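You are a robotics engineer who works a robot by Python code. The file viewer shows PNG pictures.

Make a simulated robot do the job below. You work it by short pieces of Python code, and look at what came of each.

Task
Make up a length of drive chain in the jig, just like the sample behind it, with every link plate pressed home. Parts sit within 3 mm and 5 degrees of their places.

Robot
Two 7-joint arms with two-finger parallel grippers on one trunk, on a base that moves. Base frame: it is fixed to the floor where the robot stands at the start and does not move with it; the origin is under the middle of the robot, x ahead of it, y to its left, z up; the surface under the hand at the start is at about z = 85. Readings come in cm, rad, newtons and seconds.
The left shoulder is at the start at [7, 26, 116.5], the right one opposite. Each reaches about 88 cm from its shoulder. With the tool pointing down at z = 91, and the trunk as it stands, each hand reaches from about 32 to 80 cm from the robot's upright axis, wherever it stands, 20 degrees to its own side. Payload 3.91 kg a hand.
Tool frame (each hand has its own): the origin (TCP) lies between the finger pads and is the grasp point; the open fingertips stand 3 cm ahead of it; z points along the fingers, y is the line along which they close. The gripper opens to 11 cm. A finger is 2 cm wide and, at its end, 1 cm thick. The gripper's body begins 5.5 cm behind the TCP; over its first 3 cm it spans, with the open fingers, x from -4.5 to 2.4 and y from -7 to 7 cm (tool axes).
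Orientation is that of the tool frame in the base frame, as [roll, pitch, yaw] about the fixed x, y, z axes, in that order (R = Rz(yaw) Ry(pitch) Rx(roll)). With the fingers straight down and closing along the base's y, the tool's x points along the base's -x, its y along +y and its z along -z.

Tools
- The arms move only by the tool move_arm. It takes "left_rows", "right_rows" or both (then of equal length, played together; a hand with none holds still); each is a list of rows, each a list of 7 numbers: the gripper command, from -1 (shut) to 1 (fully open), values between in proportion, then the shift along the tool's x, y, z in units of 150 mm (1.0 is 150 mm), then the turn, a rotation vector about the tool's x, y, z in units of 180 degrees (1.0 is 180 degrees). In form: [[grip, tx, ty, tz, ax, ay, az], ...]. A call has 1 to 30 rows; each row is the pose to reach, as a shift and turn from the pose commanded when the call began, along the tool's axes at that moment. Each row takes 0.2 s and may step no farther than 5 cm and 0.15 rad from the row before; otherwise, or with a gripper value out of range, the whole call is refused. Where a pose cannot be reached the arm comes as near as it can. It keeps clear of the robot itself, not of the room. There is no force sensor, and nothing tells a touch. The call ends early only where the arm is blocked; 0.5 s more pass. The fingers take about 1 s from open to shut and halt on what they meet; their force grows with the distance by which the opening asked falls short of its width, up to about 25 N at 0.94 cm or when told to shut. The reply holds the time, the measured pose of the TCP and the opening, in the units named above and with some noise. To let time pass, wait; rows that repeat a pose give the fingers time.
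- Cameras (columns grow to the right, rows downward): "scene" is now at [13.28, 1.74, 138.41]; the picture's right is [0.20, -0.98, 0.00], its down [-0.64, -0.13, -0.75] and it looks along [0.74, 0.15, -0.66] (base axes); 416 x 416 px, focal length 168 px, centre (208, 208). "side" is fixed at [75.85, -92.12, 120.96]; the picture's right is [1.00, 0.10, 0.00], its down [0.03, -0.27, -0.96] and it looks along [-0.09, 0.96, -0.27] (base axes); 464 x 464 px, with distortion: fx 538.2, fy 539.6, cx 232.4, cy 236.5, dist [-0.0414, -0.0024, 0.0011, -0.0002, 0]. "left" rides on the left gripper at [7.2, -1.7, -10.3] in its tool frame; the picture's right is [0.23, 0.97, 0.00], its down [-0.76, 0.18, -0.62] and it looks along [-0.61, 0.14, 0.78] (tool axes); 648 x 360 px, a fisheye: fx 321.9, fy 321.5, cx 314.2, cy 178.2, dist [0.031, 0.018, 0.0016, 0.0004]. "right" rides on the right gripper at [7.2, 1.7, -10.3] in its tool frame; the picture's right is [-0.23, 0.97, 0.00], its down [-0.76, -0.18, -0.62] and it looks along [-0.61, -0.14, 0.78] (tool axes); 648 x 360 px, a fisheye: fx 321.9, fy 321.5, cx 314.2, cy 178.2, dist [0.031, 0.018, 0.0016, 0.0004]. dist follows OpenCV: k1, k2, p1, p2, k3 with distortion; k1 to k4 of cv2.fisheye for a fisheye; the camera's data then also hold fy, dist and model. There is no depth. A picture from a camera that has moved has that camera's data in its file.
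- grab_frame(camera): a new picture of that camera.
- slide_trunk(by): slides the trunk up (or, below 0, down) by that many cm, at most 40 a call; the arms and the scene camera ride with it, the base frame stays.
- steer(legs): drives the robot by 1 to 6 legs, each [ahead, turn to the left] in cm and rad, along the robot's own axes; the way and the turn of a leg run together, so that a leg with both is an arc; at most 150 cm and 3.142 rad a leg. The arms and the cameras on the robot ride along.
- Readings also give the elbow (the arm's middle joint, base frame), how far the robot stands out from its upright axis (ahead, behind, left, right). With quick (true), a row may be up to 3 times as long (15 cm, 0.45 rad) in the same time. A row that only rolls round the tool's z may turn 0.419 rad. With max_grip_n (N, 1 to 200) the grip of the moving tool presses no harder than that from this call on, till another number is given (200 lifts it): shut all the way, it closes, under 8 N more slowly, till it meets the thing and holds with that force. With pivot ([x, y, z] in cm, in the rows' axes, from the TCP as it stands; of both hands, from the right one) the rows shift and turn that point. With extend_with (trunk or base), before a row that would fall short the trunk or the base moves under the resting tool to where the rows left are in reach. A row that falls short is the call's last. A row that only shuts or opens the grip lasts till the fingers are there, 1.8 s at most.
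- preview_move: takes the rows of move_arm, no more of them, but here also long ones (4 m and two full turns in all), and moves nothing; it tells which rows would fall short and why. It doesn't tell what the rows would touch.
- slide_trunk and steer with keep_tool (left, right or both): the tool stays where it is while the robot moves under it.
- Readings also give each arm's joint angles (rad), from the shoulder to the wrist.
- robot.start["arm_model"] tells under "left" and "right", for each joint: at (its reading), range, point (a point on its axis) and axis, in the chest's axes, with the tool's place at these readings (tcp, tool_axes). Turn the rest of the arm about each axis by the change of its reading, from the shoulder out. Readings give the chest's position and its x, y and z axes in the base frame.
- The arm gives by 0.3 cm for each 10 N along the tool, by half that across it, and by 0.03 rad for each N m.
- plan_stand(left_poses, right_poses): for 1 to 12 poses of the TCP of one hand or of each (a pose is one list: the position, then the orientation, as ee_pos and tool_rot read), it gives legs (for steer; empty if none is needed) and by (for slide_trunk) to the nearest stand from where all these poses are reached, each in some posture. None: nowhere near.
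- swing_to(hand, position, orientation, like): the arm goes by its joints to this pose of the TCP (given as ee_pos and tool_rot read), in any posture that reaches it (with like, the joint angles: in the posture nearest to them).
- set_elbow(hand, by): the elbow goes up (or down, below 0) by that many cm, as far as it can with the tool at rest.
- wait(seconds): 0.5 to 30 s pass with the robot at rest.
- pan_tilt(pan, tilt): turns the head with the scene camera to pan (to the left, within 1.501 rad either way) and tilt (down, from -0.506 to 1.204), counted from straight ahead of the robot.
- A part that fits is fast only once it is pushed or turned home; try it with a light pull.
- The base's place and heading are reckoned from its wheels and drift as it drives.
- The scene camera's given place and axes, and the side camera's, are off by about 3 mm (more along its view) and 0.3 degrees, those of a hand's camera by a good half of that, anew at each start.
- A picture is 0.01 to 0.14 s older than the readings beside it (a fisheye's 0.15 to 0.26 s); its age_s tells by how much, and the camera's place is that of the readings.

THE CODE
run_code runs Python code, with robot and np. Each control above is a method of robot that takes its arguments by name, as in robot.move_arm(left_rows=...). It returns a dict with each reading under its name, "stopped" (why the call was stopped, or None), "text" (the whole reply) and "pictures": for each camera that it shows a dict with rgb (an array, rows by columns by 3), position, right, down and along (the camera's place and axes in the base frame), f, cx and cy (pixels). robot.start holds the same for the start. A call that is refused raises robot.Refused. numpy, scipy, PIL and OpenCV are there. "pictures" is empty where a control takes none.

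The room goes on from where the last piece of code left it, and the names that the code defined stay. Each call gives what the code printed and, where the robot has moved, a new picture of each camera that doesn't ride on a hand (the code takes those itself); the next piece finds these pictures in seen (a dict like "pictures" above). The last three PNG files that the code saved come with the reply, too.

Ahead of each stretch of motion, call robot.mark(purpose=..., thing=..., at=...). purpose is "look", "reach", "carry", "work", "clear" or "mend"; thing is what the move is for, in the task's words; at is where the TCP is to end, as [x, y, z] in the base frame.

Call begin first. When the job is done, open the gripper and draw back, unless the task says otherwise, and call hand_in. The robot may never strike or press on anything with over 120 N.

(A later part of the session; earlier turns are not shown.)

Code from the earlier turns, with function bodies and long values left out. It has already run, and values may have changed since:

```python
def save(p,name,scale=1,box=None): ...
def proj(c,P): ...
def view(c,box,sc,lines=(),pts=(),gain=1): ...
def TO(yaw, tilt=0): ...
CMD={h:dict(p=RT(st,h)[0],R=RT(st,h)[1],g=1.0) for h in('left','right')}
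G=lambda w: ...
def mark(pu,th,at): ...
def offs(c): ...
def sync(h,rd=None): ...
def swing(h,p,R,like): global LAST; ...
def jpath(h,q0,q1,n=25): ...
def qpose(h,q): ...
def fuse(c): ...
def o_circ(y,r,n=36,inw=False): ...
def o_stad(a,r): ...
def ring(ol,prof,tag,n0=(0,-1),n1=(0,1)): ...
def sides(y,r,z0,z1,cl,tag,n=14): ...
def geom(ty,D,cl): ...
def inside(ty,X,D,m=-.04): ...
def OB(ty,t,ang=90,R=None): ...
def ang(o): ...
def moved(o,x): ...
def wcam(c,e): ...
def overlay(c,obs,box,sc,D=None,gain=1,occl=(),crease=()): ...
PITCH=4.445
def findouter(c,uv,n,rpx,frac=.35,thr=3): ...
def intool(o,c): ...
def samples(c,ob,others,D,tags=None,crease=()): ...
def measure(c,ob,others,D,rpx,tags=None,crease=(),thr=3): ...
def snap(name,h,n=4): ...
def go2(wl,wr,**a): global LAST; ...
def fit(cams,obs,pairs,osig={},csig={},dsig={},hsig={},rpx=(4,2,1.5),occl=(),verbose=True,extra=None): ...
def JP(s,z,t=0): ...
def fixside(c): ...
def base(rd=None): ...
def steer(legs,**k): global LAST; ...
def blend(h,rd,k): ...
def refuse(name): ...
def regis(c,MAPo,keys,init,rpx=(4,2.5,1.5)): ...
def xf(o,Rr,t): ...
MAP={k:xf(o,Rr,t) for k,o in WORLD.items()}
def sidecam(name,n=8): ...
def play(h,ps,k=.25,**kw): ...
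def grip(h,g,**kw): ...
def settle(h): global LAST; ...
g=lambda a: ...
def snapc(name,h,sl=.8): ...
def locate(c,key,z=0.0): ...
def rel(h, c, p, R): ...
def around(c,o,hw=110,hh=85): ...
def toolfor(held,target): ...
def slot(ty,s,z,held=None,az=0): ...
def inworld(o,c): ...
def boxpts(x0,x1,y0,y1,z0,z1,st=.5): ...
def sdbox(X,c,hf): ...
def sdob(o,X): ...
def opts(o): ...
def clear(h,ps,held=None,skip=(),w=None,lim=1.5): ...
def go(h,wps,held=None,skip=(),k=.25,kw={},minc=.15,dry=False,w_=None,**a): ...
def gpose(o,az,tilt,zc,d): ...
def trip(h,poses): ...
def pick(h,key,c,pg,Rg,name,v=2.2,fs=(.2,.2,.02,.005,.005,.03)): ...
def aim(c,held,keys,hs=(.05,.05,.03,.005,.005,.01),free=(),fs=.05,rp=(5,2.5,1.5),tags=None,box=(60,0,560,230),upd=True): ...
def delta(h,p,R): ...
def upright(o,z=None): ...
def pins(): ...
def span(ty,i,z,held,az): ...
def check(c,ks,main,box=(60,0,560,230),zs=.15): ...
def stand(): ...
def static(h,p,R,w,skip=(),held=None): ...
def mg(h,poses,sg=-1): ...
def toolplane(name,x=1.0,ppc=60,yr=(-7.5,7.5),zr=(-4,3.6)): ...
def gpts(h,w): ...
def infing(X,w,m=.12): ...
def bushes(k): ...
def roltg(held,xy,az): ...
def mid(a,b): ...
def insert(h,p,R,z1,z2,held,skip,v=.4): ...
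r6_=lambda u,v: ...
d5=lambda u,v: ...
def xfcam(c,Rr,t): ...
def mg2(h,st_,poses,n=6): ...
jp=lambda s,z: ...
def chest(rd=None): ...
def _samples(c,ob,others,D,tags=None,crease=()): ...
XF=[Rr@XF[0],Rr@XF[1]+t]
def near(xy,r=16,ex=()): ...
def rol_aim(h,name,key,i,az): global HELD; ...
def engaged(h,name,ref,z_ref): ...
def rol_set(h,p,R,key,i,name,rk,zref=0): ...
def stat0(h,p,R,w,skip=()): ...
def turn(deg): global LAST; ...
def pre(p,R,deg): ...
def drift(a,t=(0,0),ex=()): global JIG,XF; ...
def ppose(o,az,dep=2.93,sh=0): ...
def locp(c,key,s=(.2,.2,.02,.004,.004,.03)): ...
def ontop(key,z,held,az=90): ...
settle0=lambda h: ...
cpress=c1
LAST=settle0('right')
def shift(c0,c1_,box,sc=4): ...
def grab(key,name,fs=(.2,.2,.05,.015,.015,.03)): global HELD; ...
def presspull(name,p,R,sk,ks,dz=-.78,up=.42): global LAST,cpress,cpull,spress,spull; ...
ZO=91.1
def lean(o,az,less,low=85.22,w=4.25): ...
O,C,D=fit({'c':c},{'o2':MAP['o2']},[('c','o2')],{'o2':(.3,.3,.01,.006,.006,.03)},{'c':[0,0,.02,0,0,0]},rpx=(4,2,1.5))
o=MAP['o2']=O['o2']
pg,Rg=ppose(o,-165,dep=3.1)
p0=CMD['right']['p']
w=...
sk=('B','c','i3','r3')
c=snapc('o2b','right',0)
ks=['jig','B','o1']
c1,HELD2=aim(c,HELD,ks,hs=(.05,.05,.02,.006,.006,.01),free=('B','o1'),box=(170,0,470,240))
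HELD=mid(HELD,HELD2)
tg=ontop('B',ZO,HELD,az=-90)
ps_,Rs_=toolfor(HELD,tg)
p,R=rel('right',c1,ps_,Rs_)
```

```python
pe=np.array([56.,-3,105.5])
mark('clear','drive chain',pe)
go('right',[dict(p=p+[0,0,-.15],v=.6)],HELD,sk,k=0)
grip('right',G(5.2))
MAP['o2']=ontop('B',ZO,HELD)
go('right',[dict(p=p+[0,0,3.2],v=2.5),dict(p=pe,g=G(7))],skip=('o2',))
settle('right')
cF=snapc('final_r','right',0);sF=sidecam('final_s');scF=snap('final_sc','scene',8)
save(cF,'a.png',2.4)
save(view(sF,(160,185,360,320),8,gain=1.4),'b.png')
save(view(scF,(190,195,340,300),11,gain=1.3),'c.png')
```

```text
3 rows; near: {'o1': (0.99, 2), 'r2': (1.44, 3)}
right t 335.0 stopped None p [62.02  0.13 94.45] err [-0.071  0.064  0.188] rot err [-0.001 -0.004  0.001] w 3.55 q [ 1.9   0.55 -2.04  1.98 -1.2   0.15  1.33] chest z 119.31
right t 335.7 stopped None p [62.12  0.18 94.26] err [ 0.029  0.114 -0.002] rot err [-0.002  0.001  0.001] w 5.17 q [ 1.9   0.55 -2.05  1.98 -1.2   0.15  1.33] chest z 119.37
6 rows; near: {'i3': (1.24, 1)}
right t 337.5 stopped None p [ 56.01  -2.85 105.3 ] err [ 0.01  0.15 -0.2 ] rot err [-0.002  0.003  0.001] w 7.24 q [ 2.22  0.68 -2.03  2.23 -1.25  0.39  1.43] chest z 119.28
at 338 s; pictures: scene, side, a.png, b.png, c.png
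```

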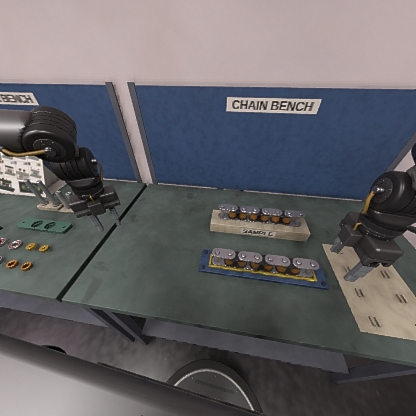

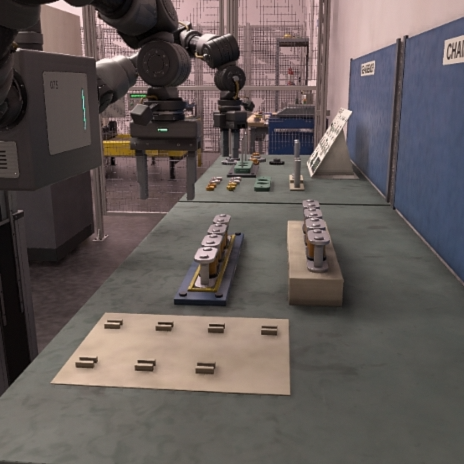

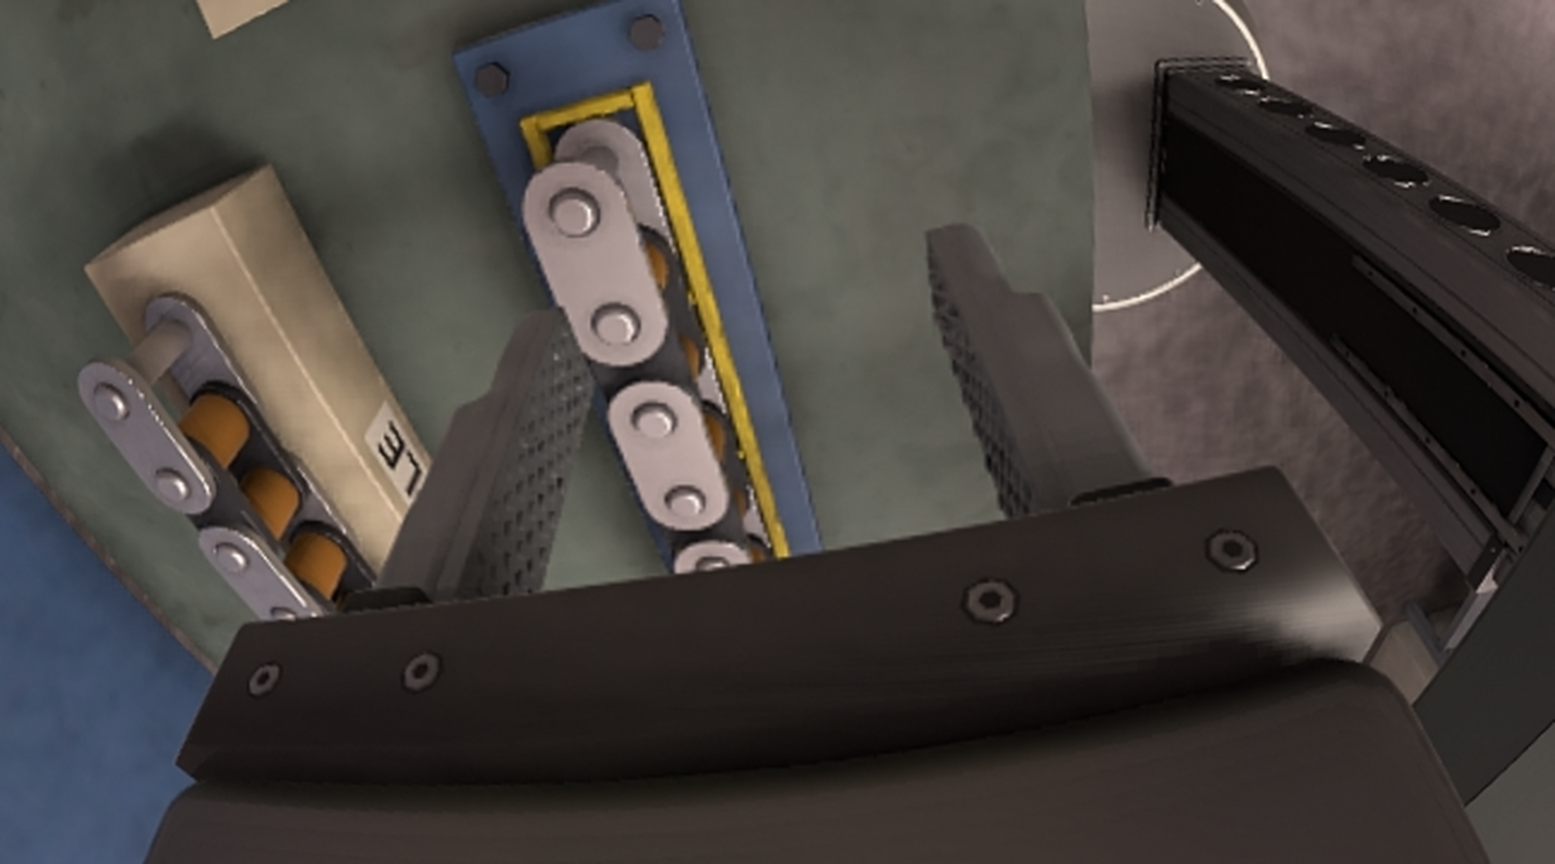

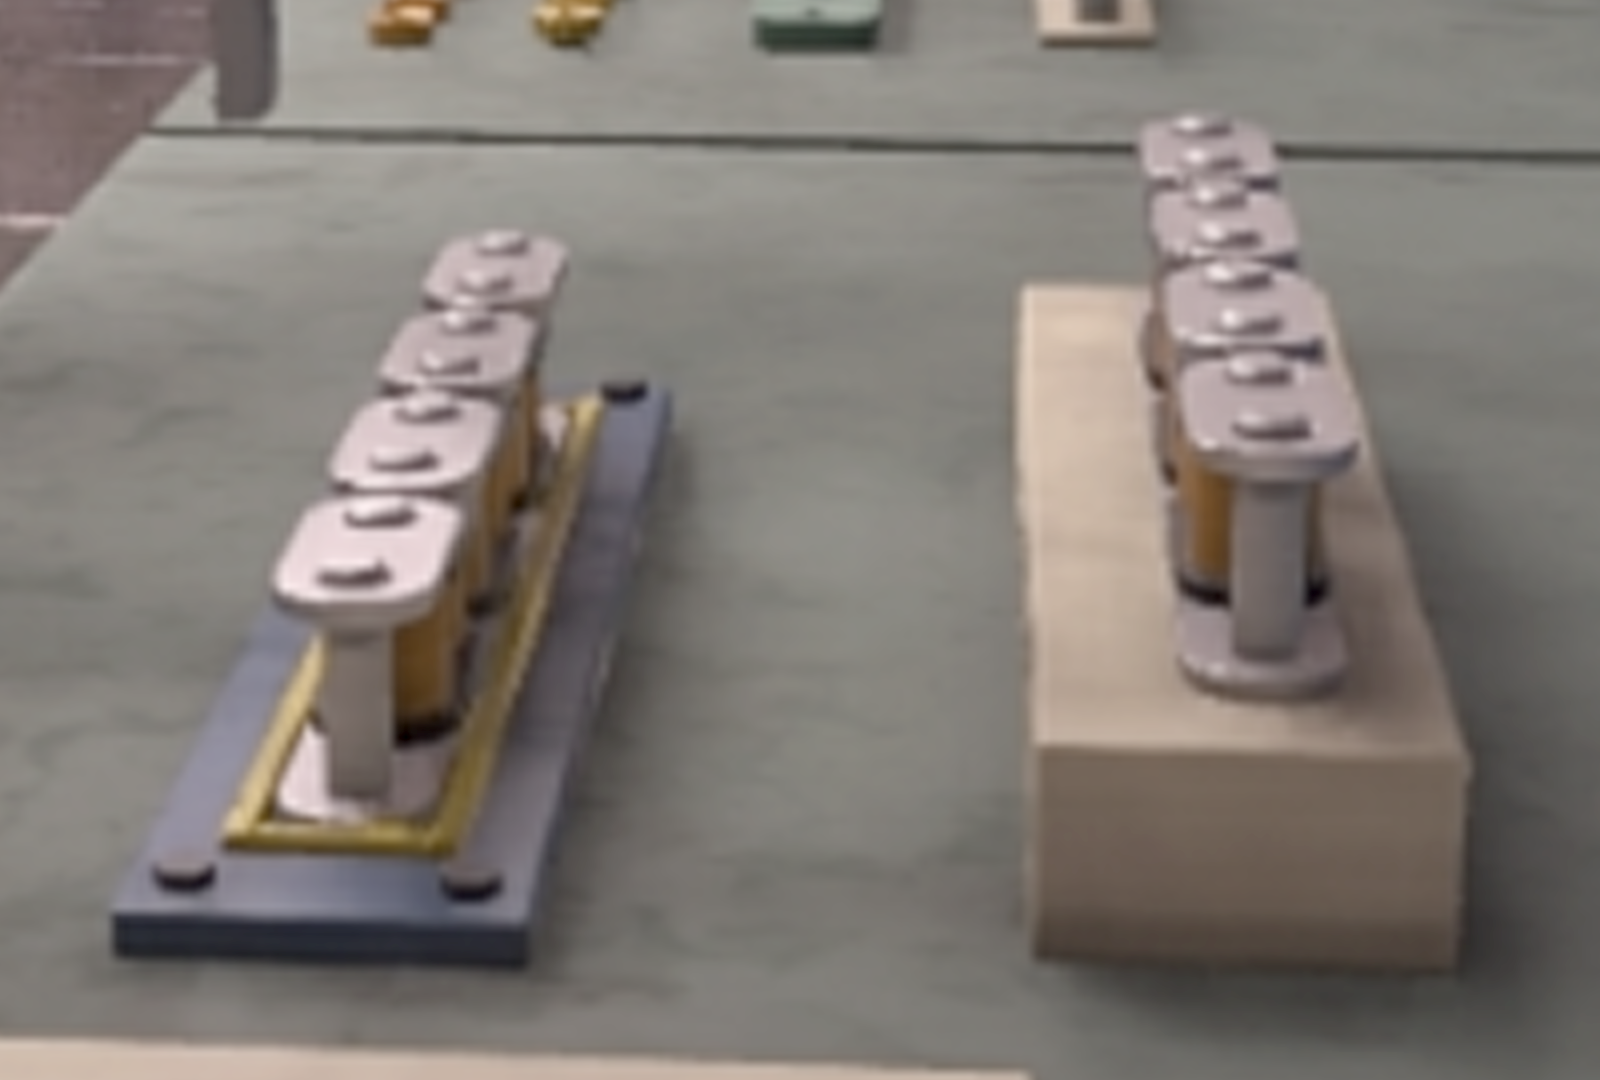

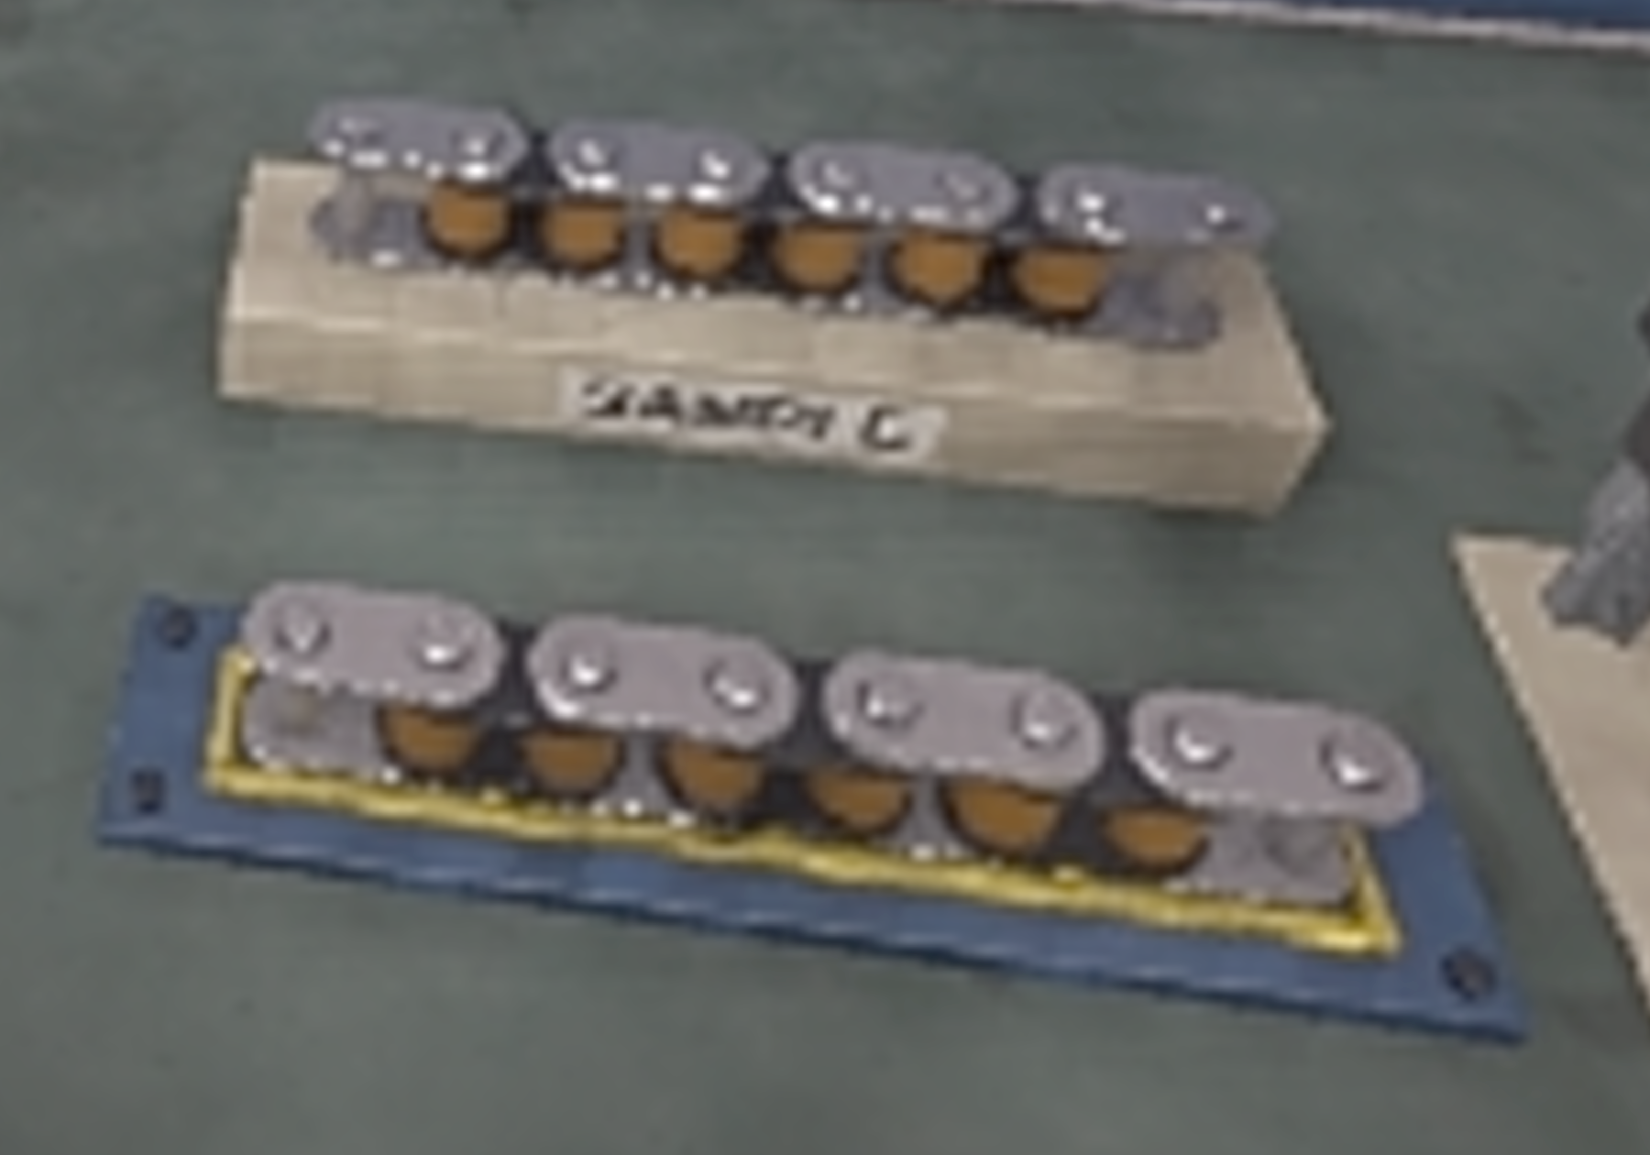

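```python
Xs=XF[0]@np.array([81.6,13.3-3*PITCH,90.1])+XF[1];print(Xs)
sp=OB('pin',[Xs[0],Xs[1],90.1],90);so=OB('op',[Xs[0],Xs[1],95.0],90)
res={}
for nm,pin_,op_,oc in (('sample',sp,so,[]),('made',MAP['B'],MAP['o2'],[MAP[k] for k in('c','r3','i3')])):
    ob={'p':pin_,'o':op_}
    if nm=='sample':
        oc=[OB('bush',sp['t']+[0,PITCH,.56]),OB('rol',sp['t']+[0,PITCH/2,1.12]),OB('ip',sp['t']+[0,PITCH,4.25])]
    ex=lambda O,C,D:(O['p']['t'][:2]-O['o']['t'][:2])/.01
    O,C,D=fit({'h':cF,'s':sF},ob,[('h','p'),('h','o'),('s','p'),('s','o')],{'p':[.3,.3,.3,0,0,.01],'o':[.3,.3,.4,0,0,.01]},{'h':[.1,.1,.05,.002,.002,.002],'s':[.15,.1,.1,0,0,0]},rpx=(4,2.5,1.5,1.5),occl=oc,extra=ex)
    print('\n',nm,'plate above pin link bottom',O['o']['t'][2]-O['p']['t'][2]);res[nm]=(O,C,oc)
ims=[]
for nm in res:
    O,C,oc=res[nm];u,v=proj(C['s'],O['p']['t']+[0,0,3])[0];ims.append(overlay(C['s'],list(O.values()),(u-20,v-28,u+20,v+28),18,occl=oc,gain=1.3))
save(np.hstack([i[:1000,:715] for i in ims]),'a.png')
ims=[]
for nm in res:
    O,C,oc=res[nm];u,v=proj(C['h'],O['p']['t']+[0,0,3])[0];ims.append(overlay(C['h'],list(O.values()),(u-50,v-60,u+50,v+60),8,occl=oc,gain=1.3))
save(np.hstack([i[:950,:795] for i in ims]),'b.png')
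O,C,D=fit({'s':sF,'h':cF},{k:MAP[k] for k in('o3','o4','o1','o2')},[('s',k) for k in('o3','o4','o1','o2')]+[('h','o1'),('h','o2')],{k:[.1,.03,.2,.02,.01,.01] for k in('o3','o4','o1','o2')},{'h':[.1,.1,.05,.002,.002,.002],'s':[.1,0,0,0,0,0]},rpx=(2,1.5,1.5))
save(overlay(C['s'],list(O.values()),(185,205,245,275),15,gain=1.2),'c.png')
```

```text
[81.982  0.11  90.1  ]
h/p 95 0.25 | h/o 110 0.19 | s/p 103 0.34 | s/o 103 0.54
  p t [81.951  0.253 90.336] ang 90.06 up [0. 0.] moved [-0.031  0.143  0.236] sd [0.087 0.1   0.069]
  o t [81.953  0.254 95.305] ang 90.30 up [0. 0.] moved [-0.029  0.144  0.305] sd [0.087 0.1   0.065]
  cam h [ 0.044 -0.014  0.026] [ 0.6 -0.7 -0.5] sd [0.082 0.089 0.046]
  cam s [-0.084 -0.018 -0.151] [0. 0. 0.] sd [0.087 0.097 0.067]

 sample plate above pin link bottom 4.969224167003432
h/p 77 0.45 | h/o 101 0.42 | s/p 102 0.27 | s/o 112 0.11
  p t [62.104  0.102 86.248] ang -89.33 up [0. 0.] moved [ 0.001 -0.055 -0.002] sd [0.08  0.093 0.067]
  o t [62.102  0.107 91.298] ang 90.53 up [0. 0.] moved [-0.001 -0.05   0.198] sd [0.08  0.093 0.064]
  cam h [-0.015  0.005 -0.007] [-0.7 -0.4 -0.4] sd [0.079 0.087 0.046]
  cam s [0.033 0.007 0.015] [0. 0. 0.] sd [0.082 0.095 0.065]

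 made plate above pin link bottom 5.050388111007734
s/o3 140 0.25 | s/o4 140 0.23 | s/o1 140 0.14 | s/o2 140 0.13 | h/o1 140 0.25 | h/o2 131 0.39
  o3 t [61.855 26.883 91.286] ang -89.21 up [-0.001  0.013] moved [0.007 0.002 0.186] sd [0.047 0.03  0.023]
  o4 t [61.938 17.964 91.258] ang -89.51 up [0.001 0.008] moved [0.    0.001 0.158] sd [0.046 0.03  0.022]
  o1 t [61.995  9.116 91.23 ] ang -89.66 up [-0.008  0.001] moved [ 0.005 -0.013  0.13 ] sd [0.044 0.025 0.017]
  o2 t [62.08   0.167 91.249] ang 90.50 up [-0.004 -0.003] moved [-0.023  0.01   0.149] sd [0.043 0.023 0.017]
  cam h [-0.02   0.032 -0.02 ] [-0.5  0.6  0.9] sd [0.05  0.039 0.04 ]
  cam s [0.031 0.    0.   ] [0. 0. 0.] sd [0.042 0.    0.   ]
at 338 s; pictures: a.png, b.png, c.png
```

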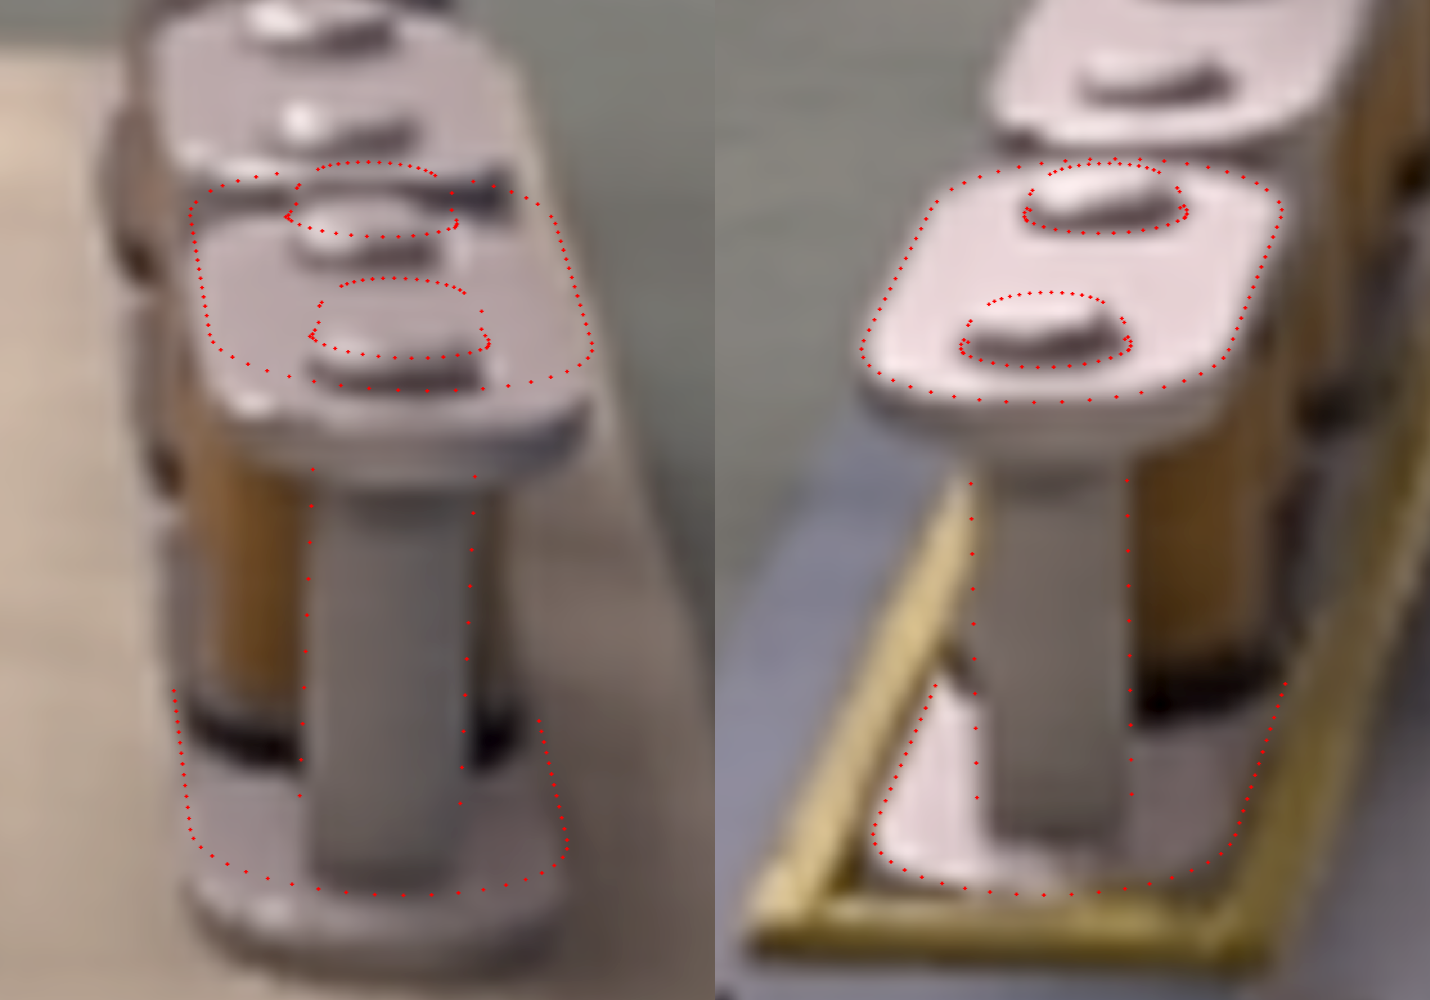

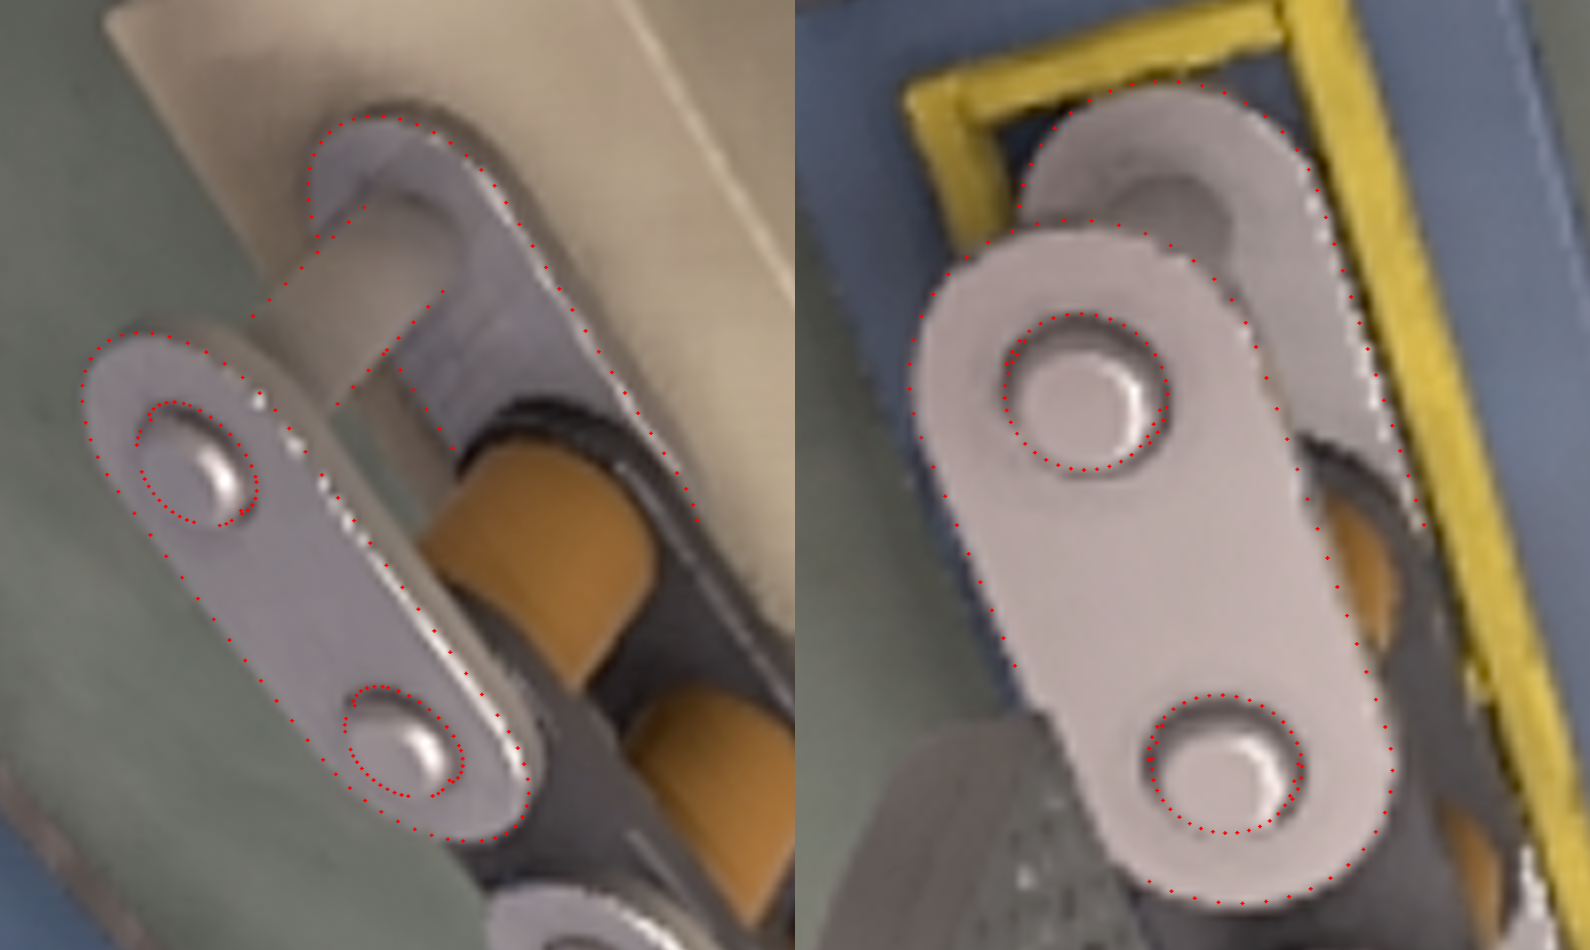

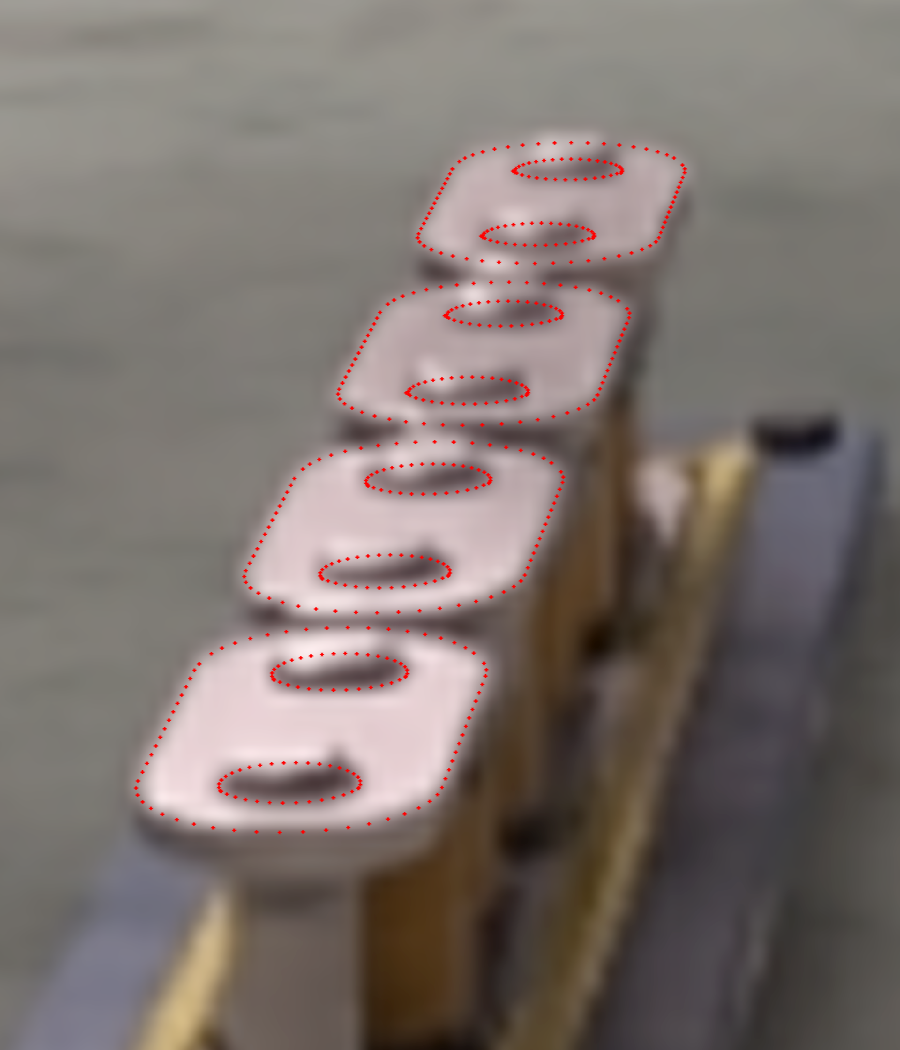

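Request:
hand_in()

```text
Handed in.
```

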